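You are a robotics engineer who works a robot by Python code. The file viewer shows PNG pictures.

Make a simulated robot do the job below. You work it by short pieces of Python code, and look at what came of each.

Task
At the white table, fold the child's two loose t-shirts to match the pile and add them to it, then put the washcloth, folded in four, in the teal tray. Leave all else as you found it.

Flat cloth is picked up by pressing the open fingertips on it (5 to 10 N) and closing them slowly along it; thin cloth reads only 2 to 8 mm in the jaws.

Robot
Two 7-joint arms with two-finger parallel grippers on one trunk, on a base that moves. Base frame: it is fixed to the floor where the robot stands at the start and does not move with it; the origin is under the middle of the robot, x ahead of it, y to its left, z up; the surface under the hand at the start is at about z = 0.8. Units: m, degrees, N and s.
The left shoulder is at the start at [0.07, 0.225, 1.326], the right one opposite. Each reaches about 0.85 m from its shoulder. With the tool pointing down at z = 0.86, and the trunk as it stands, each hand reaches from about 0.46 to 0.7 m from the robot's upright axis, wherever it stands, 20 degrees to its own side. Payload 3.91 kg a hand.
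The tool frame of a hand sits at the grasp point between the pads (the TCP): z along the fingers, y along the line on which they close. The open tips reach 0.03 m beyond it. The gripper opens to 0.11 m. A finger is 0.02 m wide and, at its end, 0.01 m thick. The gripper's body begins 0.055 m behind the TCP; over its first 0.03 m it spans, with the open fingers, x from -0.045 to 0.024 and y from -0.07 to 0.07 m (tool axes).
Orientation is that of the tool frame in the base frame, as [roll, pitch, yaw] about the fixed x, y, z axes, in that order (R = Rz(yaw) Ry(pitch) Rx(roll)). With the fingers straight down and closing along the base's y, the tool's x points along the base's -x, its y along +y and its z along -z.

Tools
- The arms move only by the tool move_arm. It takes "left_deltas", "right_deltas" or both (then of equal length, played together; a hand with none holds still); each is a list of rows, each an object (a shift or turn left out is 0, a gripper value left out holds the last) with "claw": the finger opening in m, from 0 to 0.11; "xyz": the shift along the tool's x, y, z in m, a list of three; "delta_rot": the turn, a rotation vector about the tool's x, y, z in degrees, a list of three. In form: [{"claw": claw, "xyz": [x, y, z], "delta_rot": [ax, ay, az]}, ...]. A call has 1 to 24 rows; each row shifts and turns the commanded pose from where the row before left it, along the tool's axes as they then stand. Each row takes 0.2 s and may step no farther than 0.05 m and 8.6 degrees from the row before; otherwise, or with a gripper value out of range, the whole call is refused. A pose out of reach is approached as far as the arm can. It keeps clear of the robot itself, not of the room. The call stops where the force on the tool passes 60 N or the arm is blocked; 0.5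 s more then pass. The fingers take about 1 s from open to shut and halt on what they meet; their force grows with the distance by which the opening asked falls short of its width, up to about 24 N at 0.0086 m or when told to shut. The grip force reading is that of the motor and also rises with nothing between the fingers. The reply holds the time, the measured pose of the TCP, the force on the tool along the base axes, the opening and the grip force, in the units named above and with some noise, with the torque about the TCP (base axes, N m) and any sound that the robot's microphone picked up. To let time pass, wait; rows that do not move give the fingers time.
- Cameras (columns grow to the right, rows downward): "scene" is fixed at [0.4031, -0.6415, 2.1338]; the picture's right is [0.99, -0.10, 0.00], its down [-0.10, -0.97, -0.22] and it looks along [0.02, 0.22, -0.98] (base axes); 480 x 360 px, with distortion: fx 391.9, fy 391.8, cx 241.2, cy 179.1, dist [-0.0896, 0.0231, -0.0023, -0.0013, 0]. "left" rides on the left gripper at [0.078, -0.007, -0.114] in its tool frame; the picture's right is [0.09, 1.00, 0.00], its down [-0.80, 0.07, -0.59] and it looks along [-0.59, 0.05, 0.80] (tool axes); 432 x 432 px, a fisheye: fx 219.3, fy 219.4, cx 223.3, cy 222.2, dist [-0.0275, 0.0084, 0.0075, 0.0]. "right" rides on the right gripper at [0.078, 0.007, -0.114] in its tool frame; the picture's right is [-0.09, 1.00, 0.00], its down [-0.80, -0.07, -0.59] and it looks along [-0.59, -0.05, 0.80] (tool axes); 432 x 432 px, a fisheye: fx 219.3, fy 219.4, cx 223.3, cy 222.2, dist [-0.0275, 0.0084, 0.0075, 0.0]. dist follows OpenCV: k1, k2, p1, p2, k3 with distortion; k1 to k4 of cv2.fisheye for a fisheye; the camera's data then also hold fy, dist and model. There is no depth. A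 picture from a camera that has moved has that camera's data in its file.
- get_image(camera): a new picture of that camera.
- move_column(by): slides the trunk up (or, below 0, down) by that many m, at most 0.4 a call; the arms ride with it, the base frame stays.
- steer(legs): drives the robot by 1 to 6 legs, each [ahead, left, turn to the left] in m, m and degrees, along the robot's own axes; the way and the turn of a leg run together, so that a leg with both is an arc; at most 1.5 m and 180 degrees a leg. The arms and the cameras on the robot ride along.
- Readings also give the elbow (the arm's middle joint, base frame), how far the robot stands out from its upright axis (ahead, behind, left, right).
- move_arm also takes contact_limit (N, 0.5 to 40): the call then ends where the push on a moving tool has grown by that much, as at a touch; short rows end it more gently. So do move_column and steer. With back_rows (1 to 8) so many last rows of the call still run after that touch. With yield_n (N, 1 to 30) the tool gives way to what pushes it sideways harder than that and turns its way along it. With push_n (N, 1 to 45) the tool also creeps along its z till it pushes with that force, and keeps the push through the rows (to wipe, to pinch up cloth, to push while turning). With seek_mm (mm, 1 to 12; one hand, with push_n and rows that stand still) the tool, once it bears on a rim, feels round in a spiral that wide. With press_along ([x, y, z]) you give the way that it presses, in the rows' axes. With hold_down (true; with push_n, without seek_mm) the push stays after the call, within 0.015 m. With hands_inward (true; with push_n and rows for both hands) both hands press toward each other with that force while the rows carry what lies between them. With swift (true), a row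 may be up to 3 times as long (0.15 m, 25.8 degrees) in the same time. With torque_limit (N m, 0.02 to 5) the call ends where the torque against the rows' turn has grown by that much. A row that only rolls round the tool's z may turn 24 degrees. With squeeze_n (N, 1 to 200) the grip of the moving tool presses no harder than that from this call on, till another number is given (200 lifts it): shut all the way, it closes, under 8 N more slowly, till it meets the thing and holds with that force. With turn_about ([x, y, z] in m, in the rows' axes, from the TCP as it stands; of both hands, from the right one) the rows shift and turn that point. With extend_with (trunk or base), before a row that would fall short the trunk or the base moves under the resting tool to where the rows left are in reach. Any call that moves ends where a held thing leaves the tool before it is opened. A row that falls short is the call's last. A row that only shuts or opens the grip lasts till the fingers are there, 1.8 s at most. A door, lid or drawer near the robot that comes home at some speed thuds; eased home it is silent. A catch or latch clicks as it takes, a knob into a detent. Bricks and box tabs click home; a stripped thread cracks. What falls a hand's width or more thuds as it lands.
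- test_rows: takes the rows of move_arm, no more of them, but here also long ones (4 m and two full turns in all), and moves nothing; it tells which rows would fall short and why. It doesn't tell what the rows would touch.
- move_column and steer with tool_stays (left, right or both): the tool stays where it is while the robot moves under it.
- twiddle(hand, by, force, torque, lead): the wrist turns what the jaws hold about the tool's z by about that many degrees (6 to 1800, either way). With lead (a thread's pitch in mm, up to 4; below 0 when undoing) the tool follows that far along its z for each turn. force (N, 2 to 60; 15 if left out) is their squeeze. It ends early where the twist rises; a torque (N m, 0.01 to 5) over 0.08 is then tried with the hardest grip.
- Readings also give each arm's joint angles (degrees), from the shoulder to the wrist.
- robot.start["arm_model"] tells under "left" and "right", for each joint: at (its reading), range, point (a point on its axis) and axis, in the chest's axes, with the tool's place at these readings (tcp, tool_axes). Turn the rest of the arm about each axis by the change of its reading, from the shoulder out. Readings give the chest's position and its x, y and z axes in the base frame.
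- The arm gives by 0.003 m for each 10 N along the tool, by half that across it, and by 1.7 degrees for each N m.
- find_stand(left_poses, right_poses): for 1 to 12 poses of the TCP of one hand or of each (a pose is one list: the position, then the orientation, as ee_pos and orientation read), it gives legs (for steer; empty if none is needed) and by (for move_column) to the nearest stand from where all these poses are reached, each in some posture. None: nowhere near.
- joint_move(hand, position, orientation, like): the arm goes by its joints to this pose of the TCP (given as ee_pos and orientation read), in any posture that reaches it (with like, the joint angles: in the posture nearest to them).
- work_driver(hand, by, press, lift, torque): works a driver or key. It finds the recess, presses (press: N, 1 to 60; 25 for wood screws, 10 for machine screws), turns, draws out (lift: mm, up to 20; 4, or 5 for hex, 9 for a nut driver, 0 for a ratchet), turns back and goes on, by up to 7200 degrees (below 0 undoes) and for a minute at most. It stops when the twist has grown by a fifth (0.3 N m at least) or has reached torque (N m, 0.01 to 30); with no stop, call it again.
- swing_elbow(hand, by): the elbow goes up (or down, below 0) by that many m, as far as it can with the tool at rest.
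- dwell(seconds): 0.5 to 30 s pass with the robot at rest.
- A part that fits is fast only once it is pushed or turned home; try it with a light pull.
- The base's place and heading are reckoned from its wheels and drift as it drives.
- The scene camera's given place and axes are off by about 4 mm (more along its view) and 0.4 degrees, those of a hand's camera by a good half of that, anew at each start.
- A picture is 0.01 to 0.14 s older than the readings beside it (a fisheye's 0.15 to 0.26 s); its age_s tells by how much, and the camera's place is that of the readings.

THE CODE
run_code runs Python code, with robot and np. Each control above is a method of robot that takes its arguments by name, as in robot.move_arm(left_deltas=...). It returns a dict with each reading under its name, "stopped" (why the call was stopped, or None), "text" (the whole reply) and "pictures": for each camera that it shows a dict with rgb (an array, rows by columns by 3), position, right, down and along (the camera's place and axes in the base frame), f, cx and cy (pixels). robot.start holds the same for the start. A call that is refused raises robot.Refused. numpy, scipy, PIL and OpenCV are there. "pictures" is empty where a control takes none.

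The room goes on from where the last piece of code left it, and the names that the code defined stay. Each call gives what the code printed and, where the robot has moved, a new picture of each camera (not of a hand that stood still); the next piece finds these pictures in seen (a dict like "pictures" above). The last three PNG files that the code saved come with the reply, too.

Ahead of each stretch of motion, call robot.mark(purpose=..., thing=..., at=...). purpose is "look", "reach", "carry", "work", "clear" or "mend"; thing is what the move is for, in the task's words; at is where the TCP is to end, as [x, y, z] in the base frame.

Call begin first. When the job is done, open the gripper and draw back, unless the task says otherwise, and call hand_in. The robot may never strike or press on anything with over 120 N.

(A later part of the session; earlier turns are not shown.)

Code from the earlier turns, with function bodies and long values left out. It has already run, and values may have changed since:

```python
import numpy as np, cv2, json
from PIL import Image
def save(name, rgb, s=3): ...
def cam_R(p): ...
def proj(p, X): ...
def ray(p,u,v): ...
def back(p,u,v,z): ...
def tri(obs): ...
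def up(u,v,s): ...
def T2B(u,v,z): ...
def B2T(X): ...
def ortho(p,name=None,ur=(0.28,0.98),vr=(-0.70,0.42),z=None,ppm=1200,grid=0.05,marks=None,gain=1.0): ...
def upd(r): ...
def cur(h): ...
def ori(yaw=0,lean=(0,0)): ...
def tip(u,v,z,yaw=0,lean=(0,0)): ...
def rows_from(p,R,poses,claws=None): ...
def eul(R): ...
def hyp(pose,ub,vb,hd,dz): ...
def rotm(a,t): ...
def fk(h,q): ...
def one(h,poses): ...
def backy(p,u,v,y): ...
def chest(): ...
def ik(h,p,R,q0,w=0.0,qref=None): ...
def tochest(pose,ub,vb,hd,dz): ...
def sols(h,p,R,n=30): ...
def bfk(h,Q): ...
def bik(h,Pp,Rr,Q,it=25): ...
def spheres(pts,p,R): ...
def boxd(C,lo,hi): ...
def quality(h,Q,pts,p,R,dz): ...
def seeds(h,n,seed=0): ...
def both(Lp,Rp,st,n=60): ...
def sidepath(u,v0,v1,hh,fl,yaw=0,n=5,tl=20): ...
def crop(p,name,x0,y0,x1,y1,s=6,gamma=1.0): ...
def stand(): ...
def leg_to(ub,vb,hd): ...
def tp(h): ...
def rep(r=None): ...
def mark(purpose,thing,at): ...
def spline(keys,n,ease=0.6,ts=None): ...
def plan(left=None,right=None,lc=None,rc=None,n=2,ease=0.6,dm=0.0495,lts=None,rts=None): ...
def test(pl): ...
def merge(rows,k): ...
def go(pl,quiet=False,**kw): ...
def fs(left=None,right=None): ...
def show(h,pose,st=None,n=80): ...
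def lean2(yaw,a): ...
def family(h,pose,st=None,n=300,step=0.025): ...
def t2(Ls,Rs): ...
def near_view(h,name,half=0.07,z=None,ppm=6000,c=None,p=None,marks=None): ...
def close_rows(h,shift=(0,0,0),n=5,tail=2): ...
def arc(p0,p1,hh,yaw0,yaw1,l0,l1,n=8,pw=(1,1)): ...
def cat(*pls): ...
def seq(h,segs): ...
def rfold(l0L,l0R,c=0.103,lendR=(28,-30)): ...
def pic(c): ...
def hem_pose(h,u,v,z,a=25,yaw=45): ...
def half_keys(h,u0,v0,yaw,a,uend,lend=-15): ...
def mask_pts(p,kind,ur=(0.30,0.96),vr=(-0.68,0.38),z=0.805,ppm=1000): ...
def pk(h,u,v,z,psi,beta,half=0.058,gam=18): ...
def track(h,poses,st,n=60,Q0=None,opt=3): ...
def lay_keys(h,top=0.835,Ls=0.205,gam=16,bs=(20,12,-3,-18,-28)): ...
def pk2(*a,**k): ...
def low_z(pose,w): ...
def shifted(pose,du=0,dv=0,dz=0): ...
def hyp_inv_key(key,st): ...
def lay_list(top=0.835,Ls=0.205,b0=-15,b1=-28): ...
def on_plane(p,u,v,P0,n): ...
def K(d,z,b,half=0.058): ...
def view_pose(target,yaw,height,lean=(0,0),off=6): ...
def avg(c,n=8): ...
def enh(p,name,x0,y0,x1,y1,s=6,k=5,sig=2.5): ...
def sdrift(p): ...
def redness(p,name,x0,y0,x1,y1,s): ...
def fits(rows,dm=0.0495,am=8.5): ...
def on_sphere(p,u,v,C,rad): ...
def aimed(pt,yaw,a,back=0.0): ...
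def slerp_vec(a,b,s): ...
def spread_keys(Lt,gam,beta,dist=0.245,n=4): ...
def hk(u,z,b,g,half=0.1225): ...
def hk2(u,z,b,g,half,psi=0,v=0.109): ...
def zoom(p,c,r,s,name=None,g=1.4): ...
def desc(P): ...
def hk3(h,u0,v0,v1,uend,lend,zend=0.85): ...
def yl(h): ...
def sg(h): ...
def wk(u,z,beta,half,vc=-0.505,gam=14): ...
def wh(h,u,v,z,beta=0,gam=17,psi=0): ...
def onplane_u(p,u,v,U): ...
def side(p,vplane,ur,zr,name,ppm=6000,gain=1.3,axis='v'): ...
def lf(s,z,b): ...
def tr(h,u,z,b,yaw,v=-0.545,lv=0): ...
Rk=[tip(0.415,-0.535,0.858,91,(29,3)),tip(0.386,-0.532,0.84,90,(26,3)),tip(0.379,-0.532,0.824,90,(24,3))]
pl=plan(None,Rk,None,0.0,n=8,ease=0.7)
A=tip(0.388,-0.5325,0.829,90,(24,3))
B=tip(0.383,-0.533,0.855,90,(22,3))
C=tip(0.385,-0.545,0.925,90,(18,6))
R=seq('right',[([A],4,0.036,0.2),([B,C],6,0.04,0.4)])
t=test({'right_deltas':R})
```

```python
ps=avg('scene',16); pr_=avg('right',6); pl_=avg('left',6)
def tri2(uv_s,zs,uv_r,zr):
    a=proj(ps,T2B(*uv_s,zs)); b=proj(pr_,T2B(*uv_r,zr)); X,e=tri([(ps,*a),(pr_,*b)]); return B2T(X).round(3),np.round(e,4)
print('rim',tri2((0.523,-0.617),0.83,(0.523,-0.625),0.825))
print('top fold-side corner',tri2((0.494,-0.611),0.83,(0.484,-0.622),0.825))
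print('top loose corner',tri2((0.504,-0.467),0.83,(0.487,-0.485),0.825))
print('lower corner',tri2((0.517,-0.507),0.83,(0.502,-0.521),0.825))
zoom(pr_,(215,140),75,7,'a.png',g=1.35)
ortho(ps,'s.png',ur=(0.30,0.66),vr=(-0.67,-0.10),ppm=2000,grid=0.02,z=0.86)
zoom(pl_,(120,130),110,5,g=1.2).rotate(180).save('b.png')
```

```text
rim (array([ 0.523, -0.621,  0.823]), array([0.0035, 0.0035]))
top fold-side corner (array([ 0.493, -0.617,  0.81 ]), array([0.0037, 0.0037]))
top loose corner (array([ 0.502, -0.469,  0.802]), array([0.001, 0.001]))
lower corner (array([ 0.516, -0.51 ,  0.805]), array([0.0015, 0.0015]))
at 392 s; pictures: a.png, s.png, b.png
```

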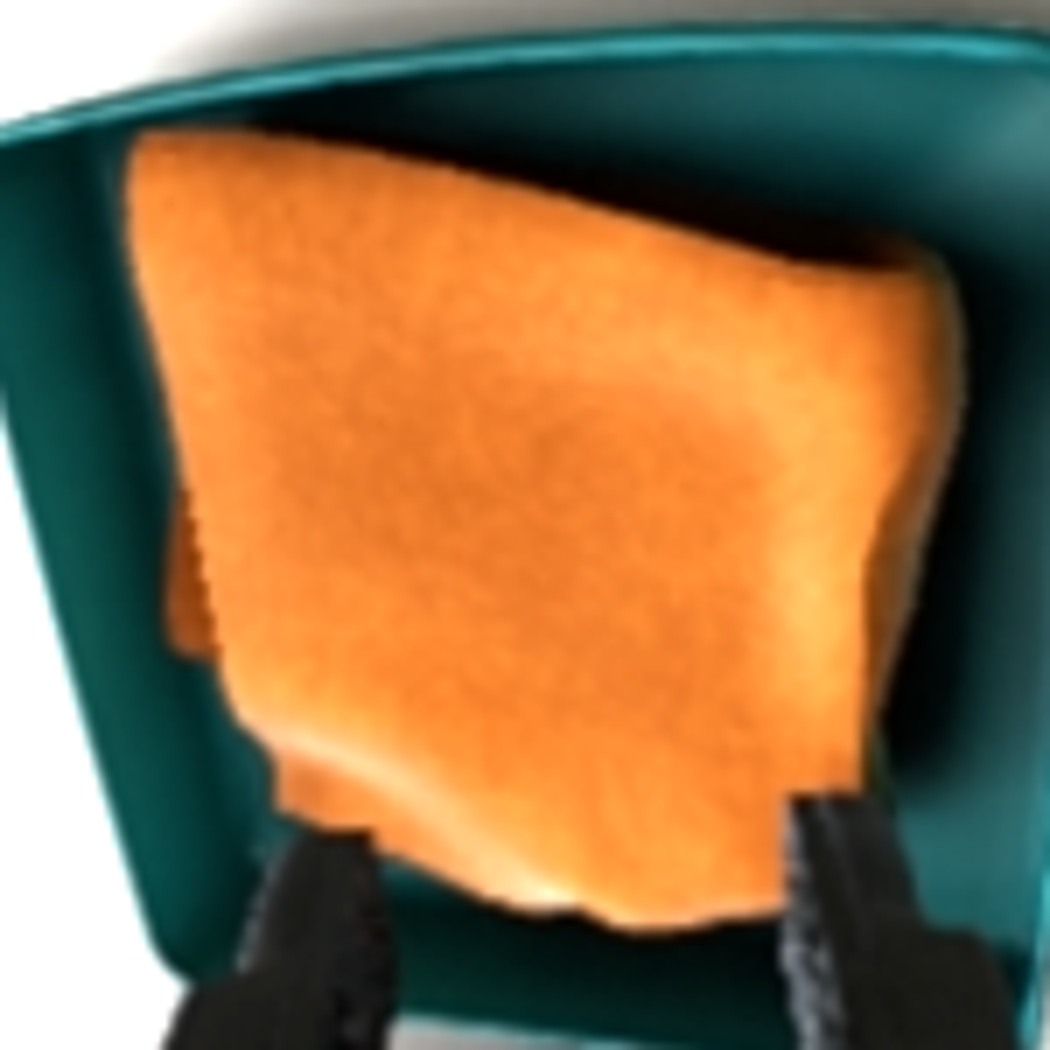

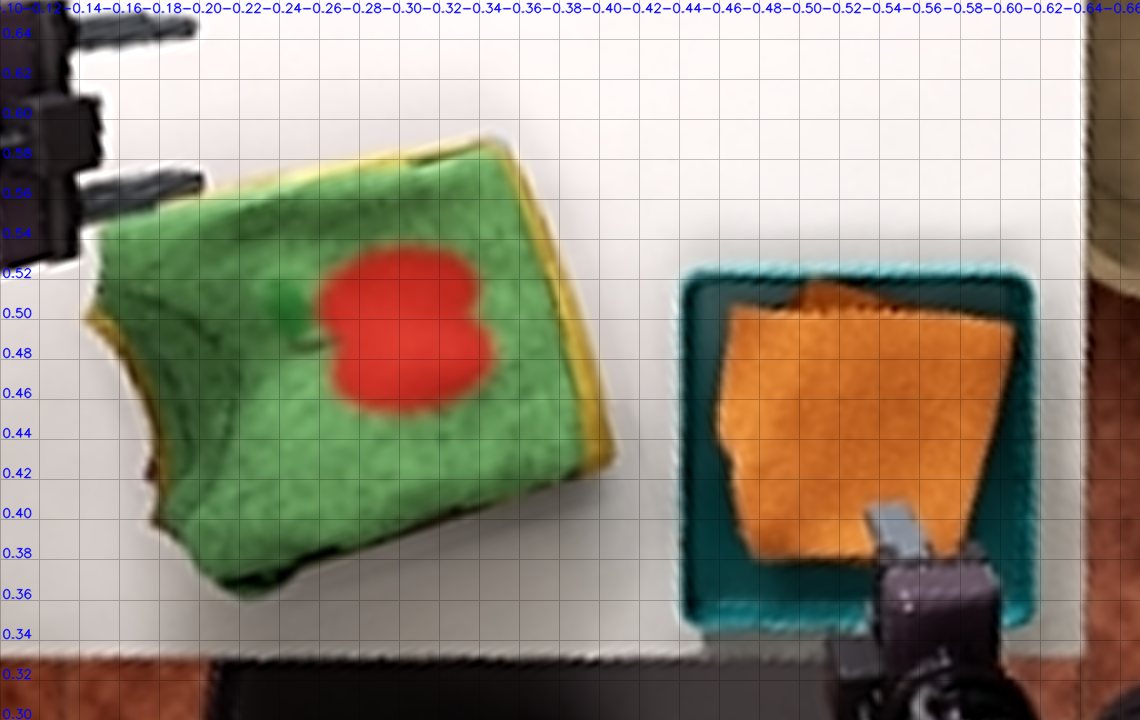

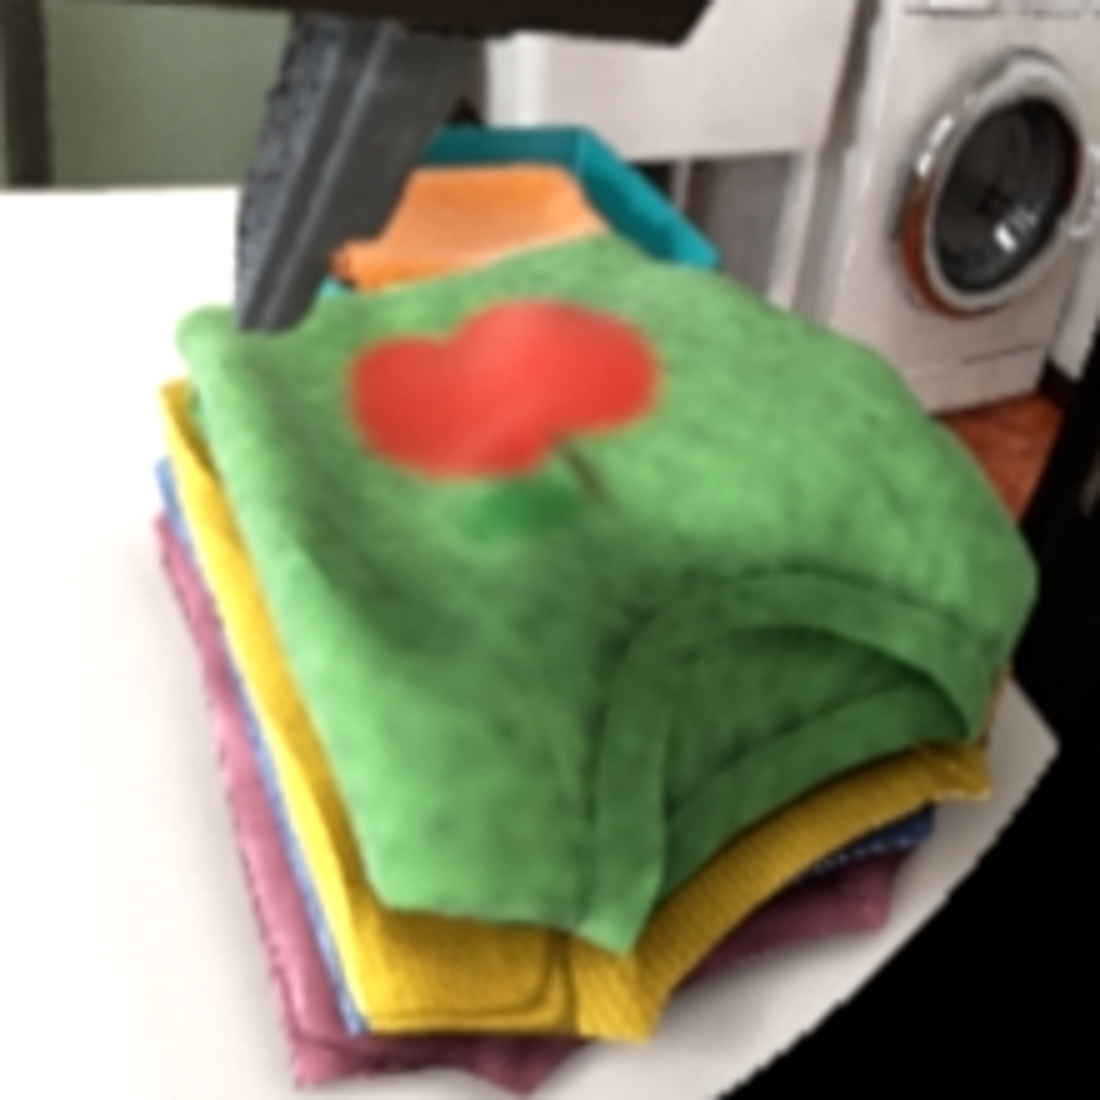

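```python
Lk=[tip(0.60,-0.13,1.04,-90,(5,-28))]; Rk=[tip(0.44,-0.60,1.03,85,(14,10))]
pl=plan(Lk,Rk,0.08,0.08,n=6,ease=0.7); t=test(pl); print(t)
if 'every' in t[1]:
    mark('clear','washcloth',Rk[-1][0])
    r=go(pl)
    ps=avg('scene',10); pr_=avg('right',4); pl_=avg('left',4)
    p0=robot.start['pictures']['scene']
    Image.fromarray(np.hstack([p0['rgb'],ps['rgb']])).resize((1920,720),Image.LANCZOS).save('s.png')
    ortho(pr_,'b.png',ur=(0.30,0.62),vr=(-0.67,-0.12),ppm=2000,grid=0.02,z=0.83,gain=1.2)
```

```text
(6, 'right hand would fall short: row 1, 2, 3, 4, 5, 6 (row 1: joint 4, 5 at its end (1 is at the shoulder); short by 0.011 m and 1.0 degrees; the last pose is in reach with the trunk moved by 0.05 m; with extend_with the robot looks for a place from which the rows are in reach)')
at 392 s; pictures: scene
```

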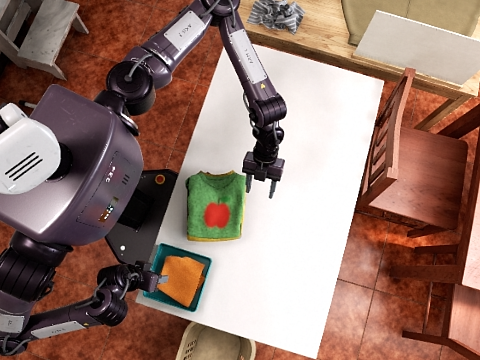

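```python
mark('clear','washcloth',cur('right')[0]+np.array([0,0,0.10]))
r=upd(robot.move_column(by=0.10)); rep(r)
ps=avg('scene',10); pr_=avg('right',4); pl_=avg('left',4)
p0=robot.start['pictures']['scene']
Image.fromarray(np.hstack([p0['rgb'],ps['rgb']])).resize((1920,720),Image.LANCZOS).save('s.png')
zoom(pr_,(215,130),60,8,'a.png',g=1.3)
zoom(pl_,(150,140),90,6,g=1.2).rotate(180).save('b.png')
```

```text
left tip [ 0.6091 -0.2285  1.0722] w 0.0597 gf 0.2 F [0.5, 0.4, -0.3] q [81.9, 81.0, -104.6, 119.3, -41.3, 8.9, 44.5]
right tip [ 0.3851 -0.544   1.0229] w 0.0407 gf 0.1 F [-0.5, 0.3, -1.2] q [-19.8, 43.8, -15.8, 144.0, -82.5, -61.1, 26.6]
stand [  0.16   -0.352 -10.9     0.1  ] t 393.4
at 393 s; pictures: scene, right, left, s.png, a.png, b.png
```

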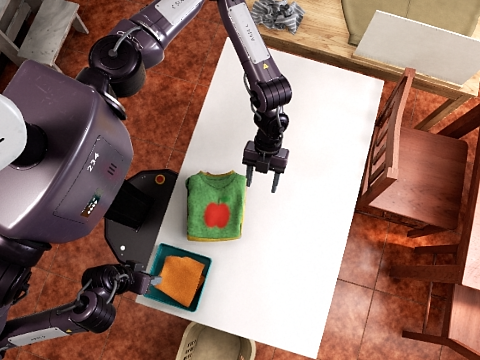

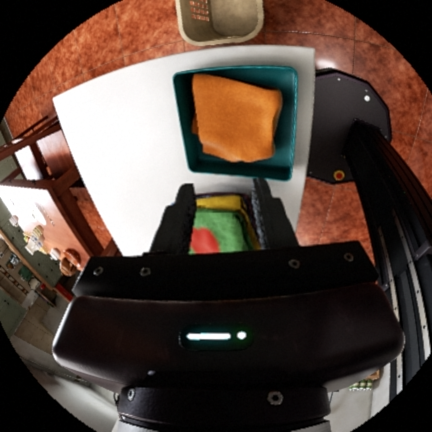

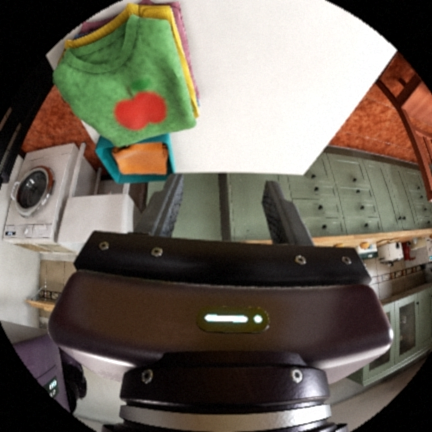

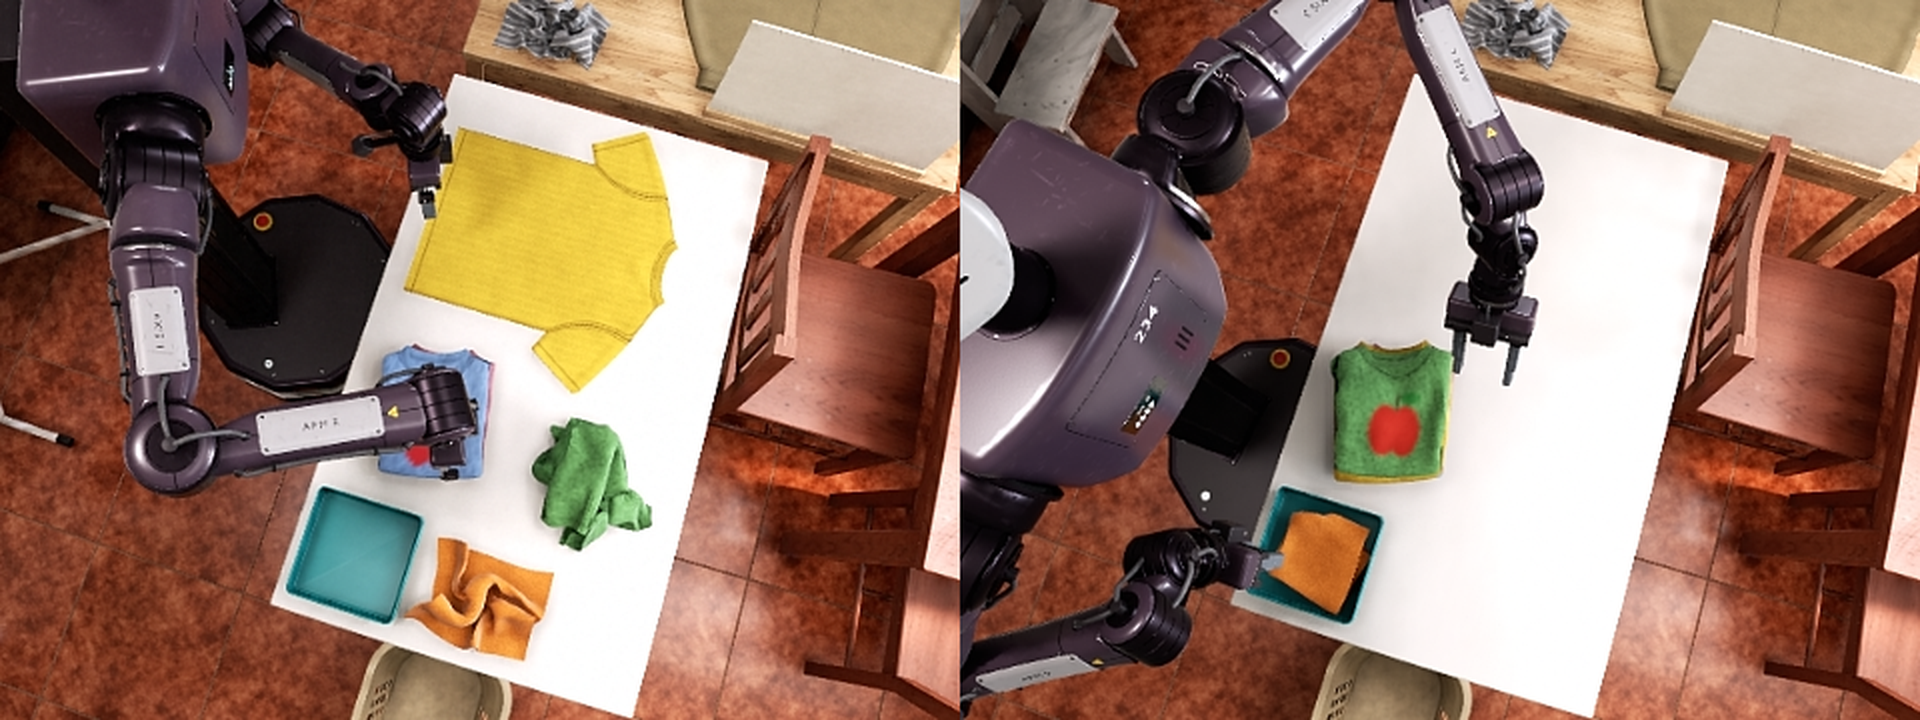

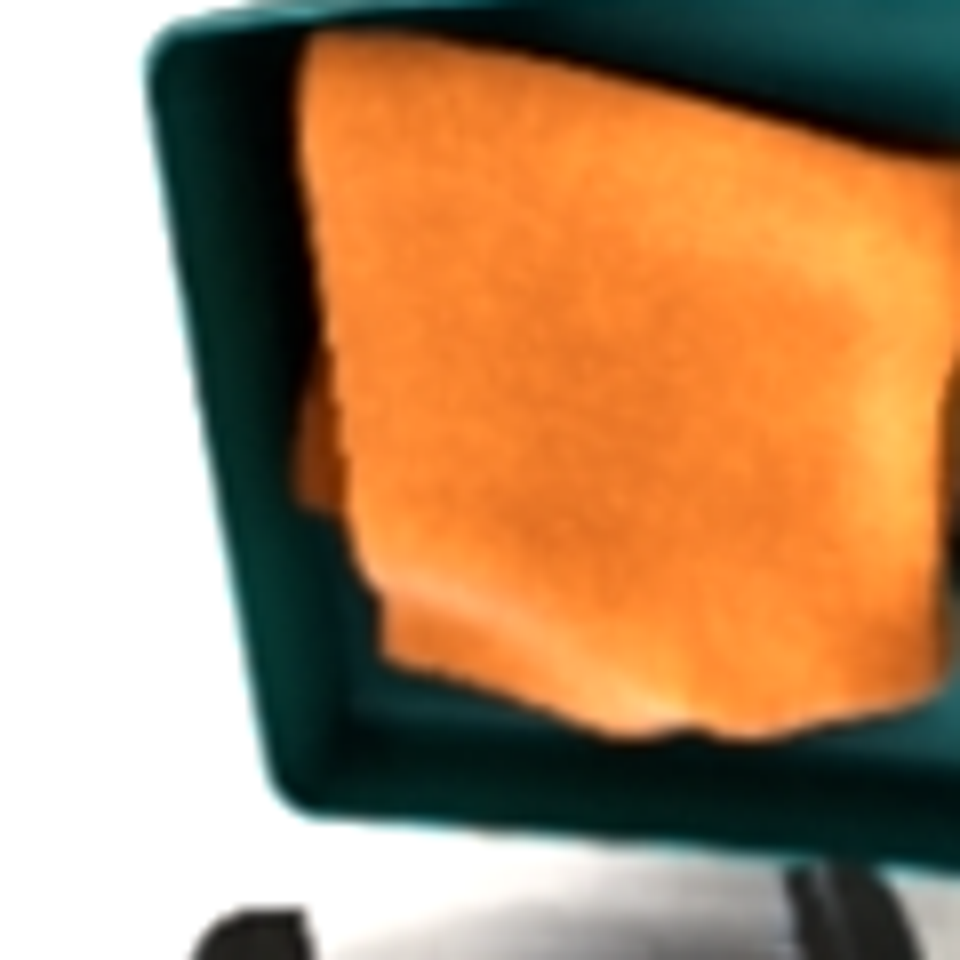

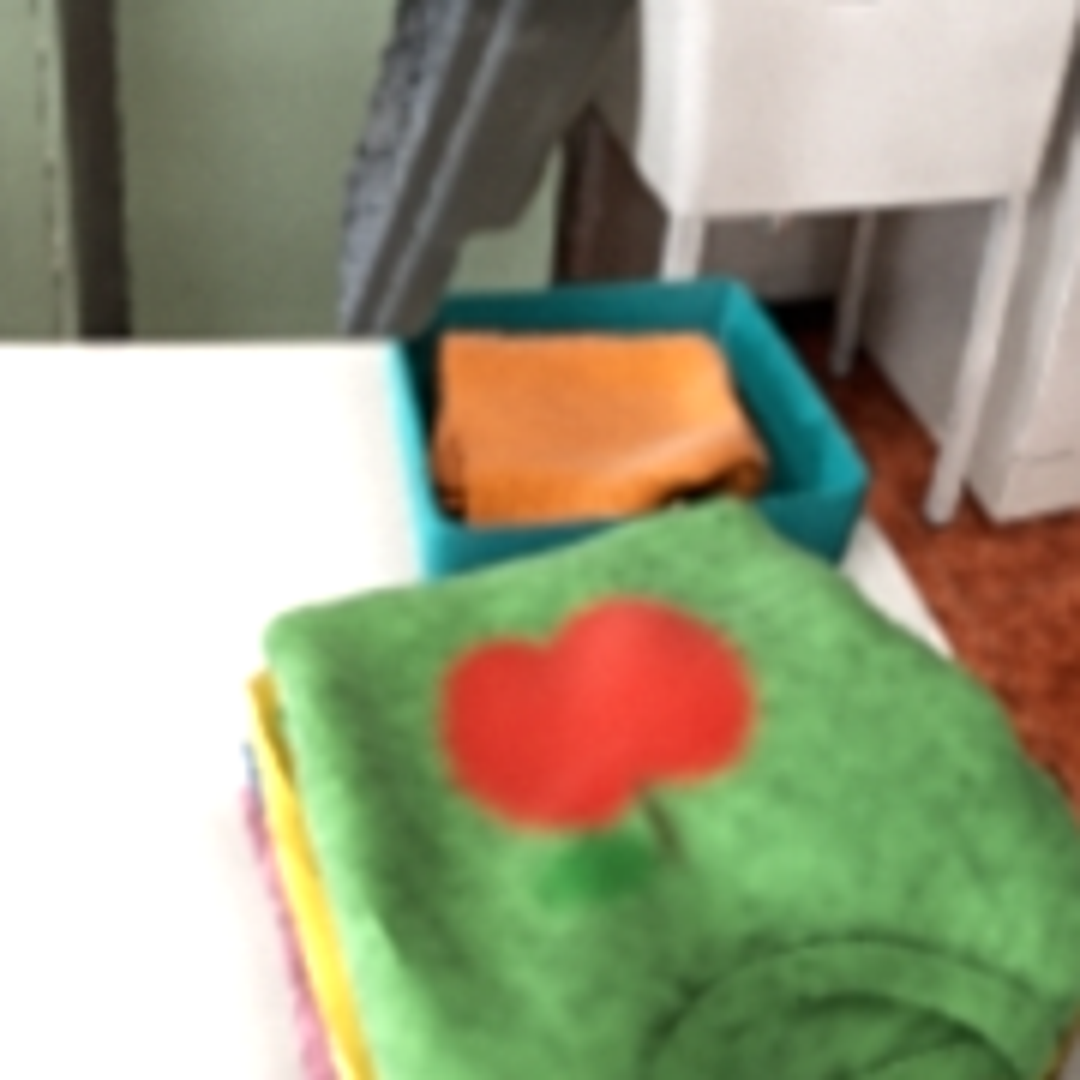

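Request:
hand_in()

```text
Handed in.
```

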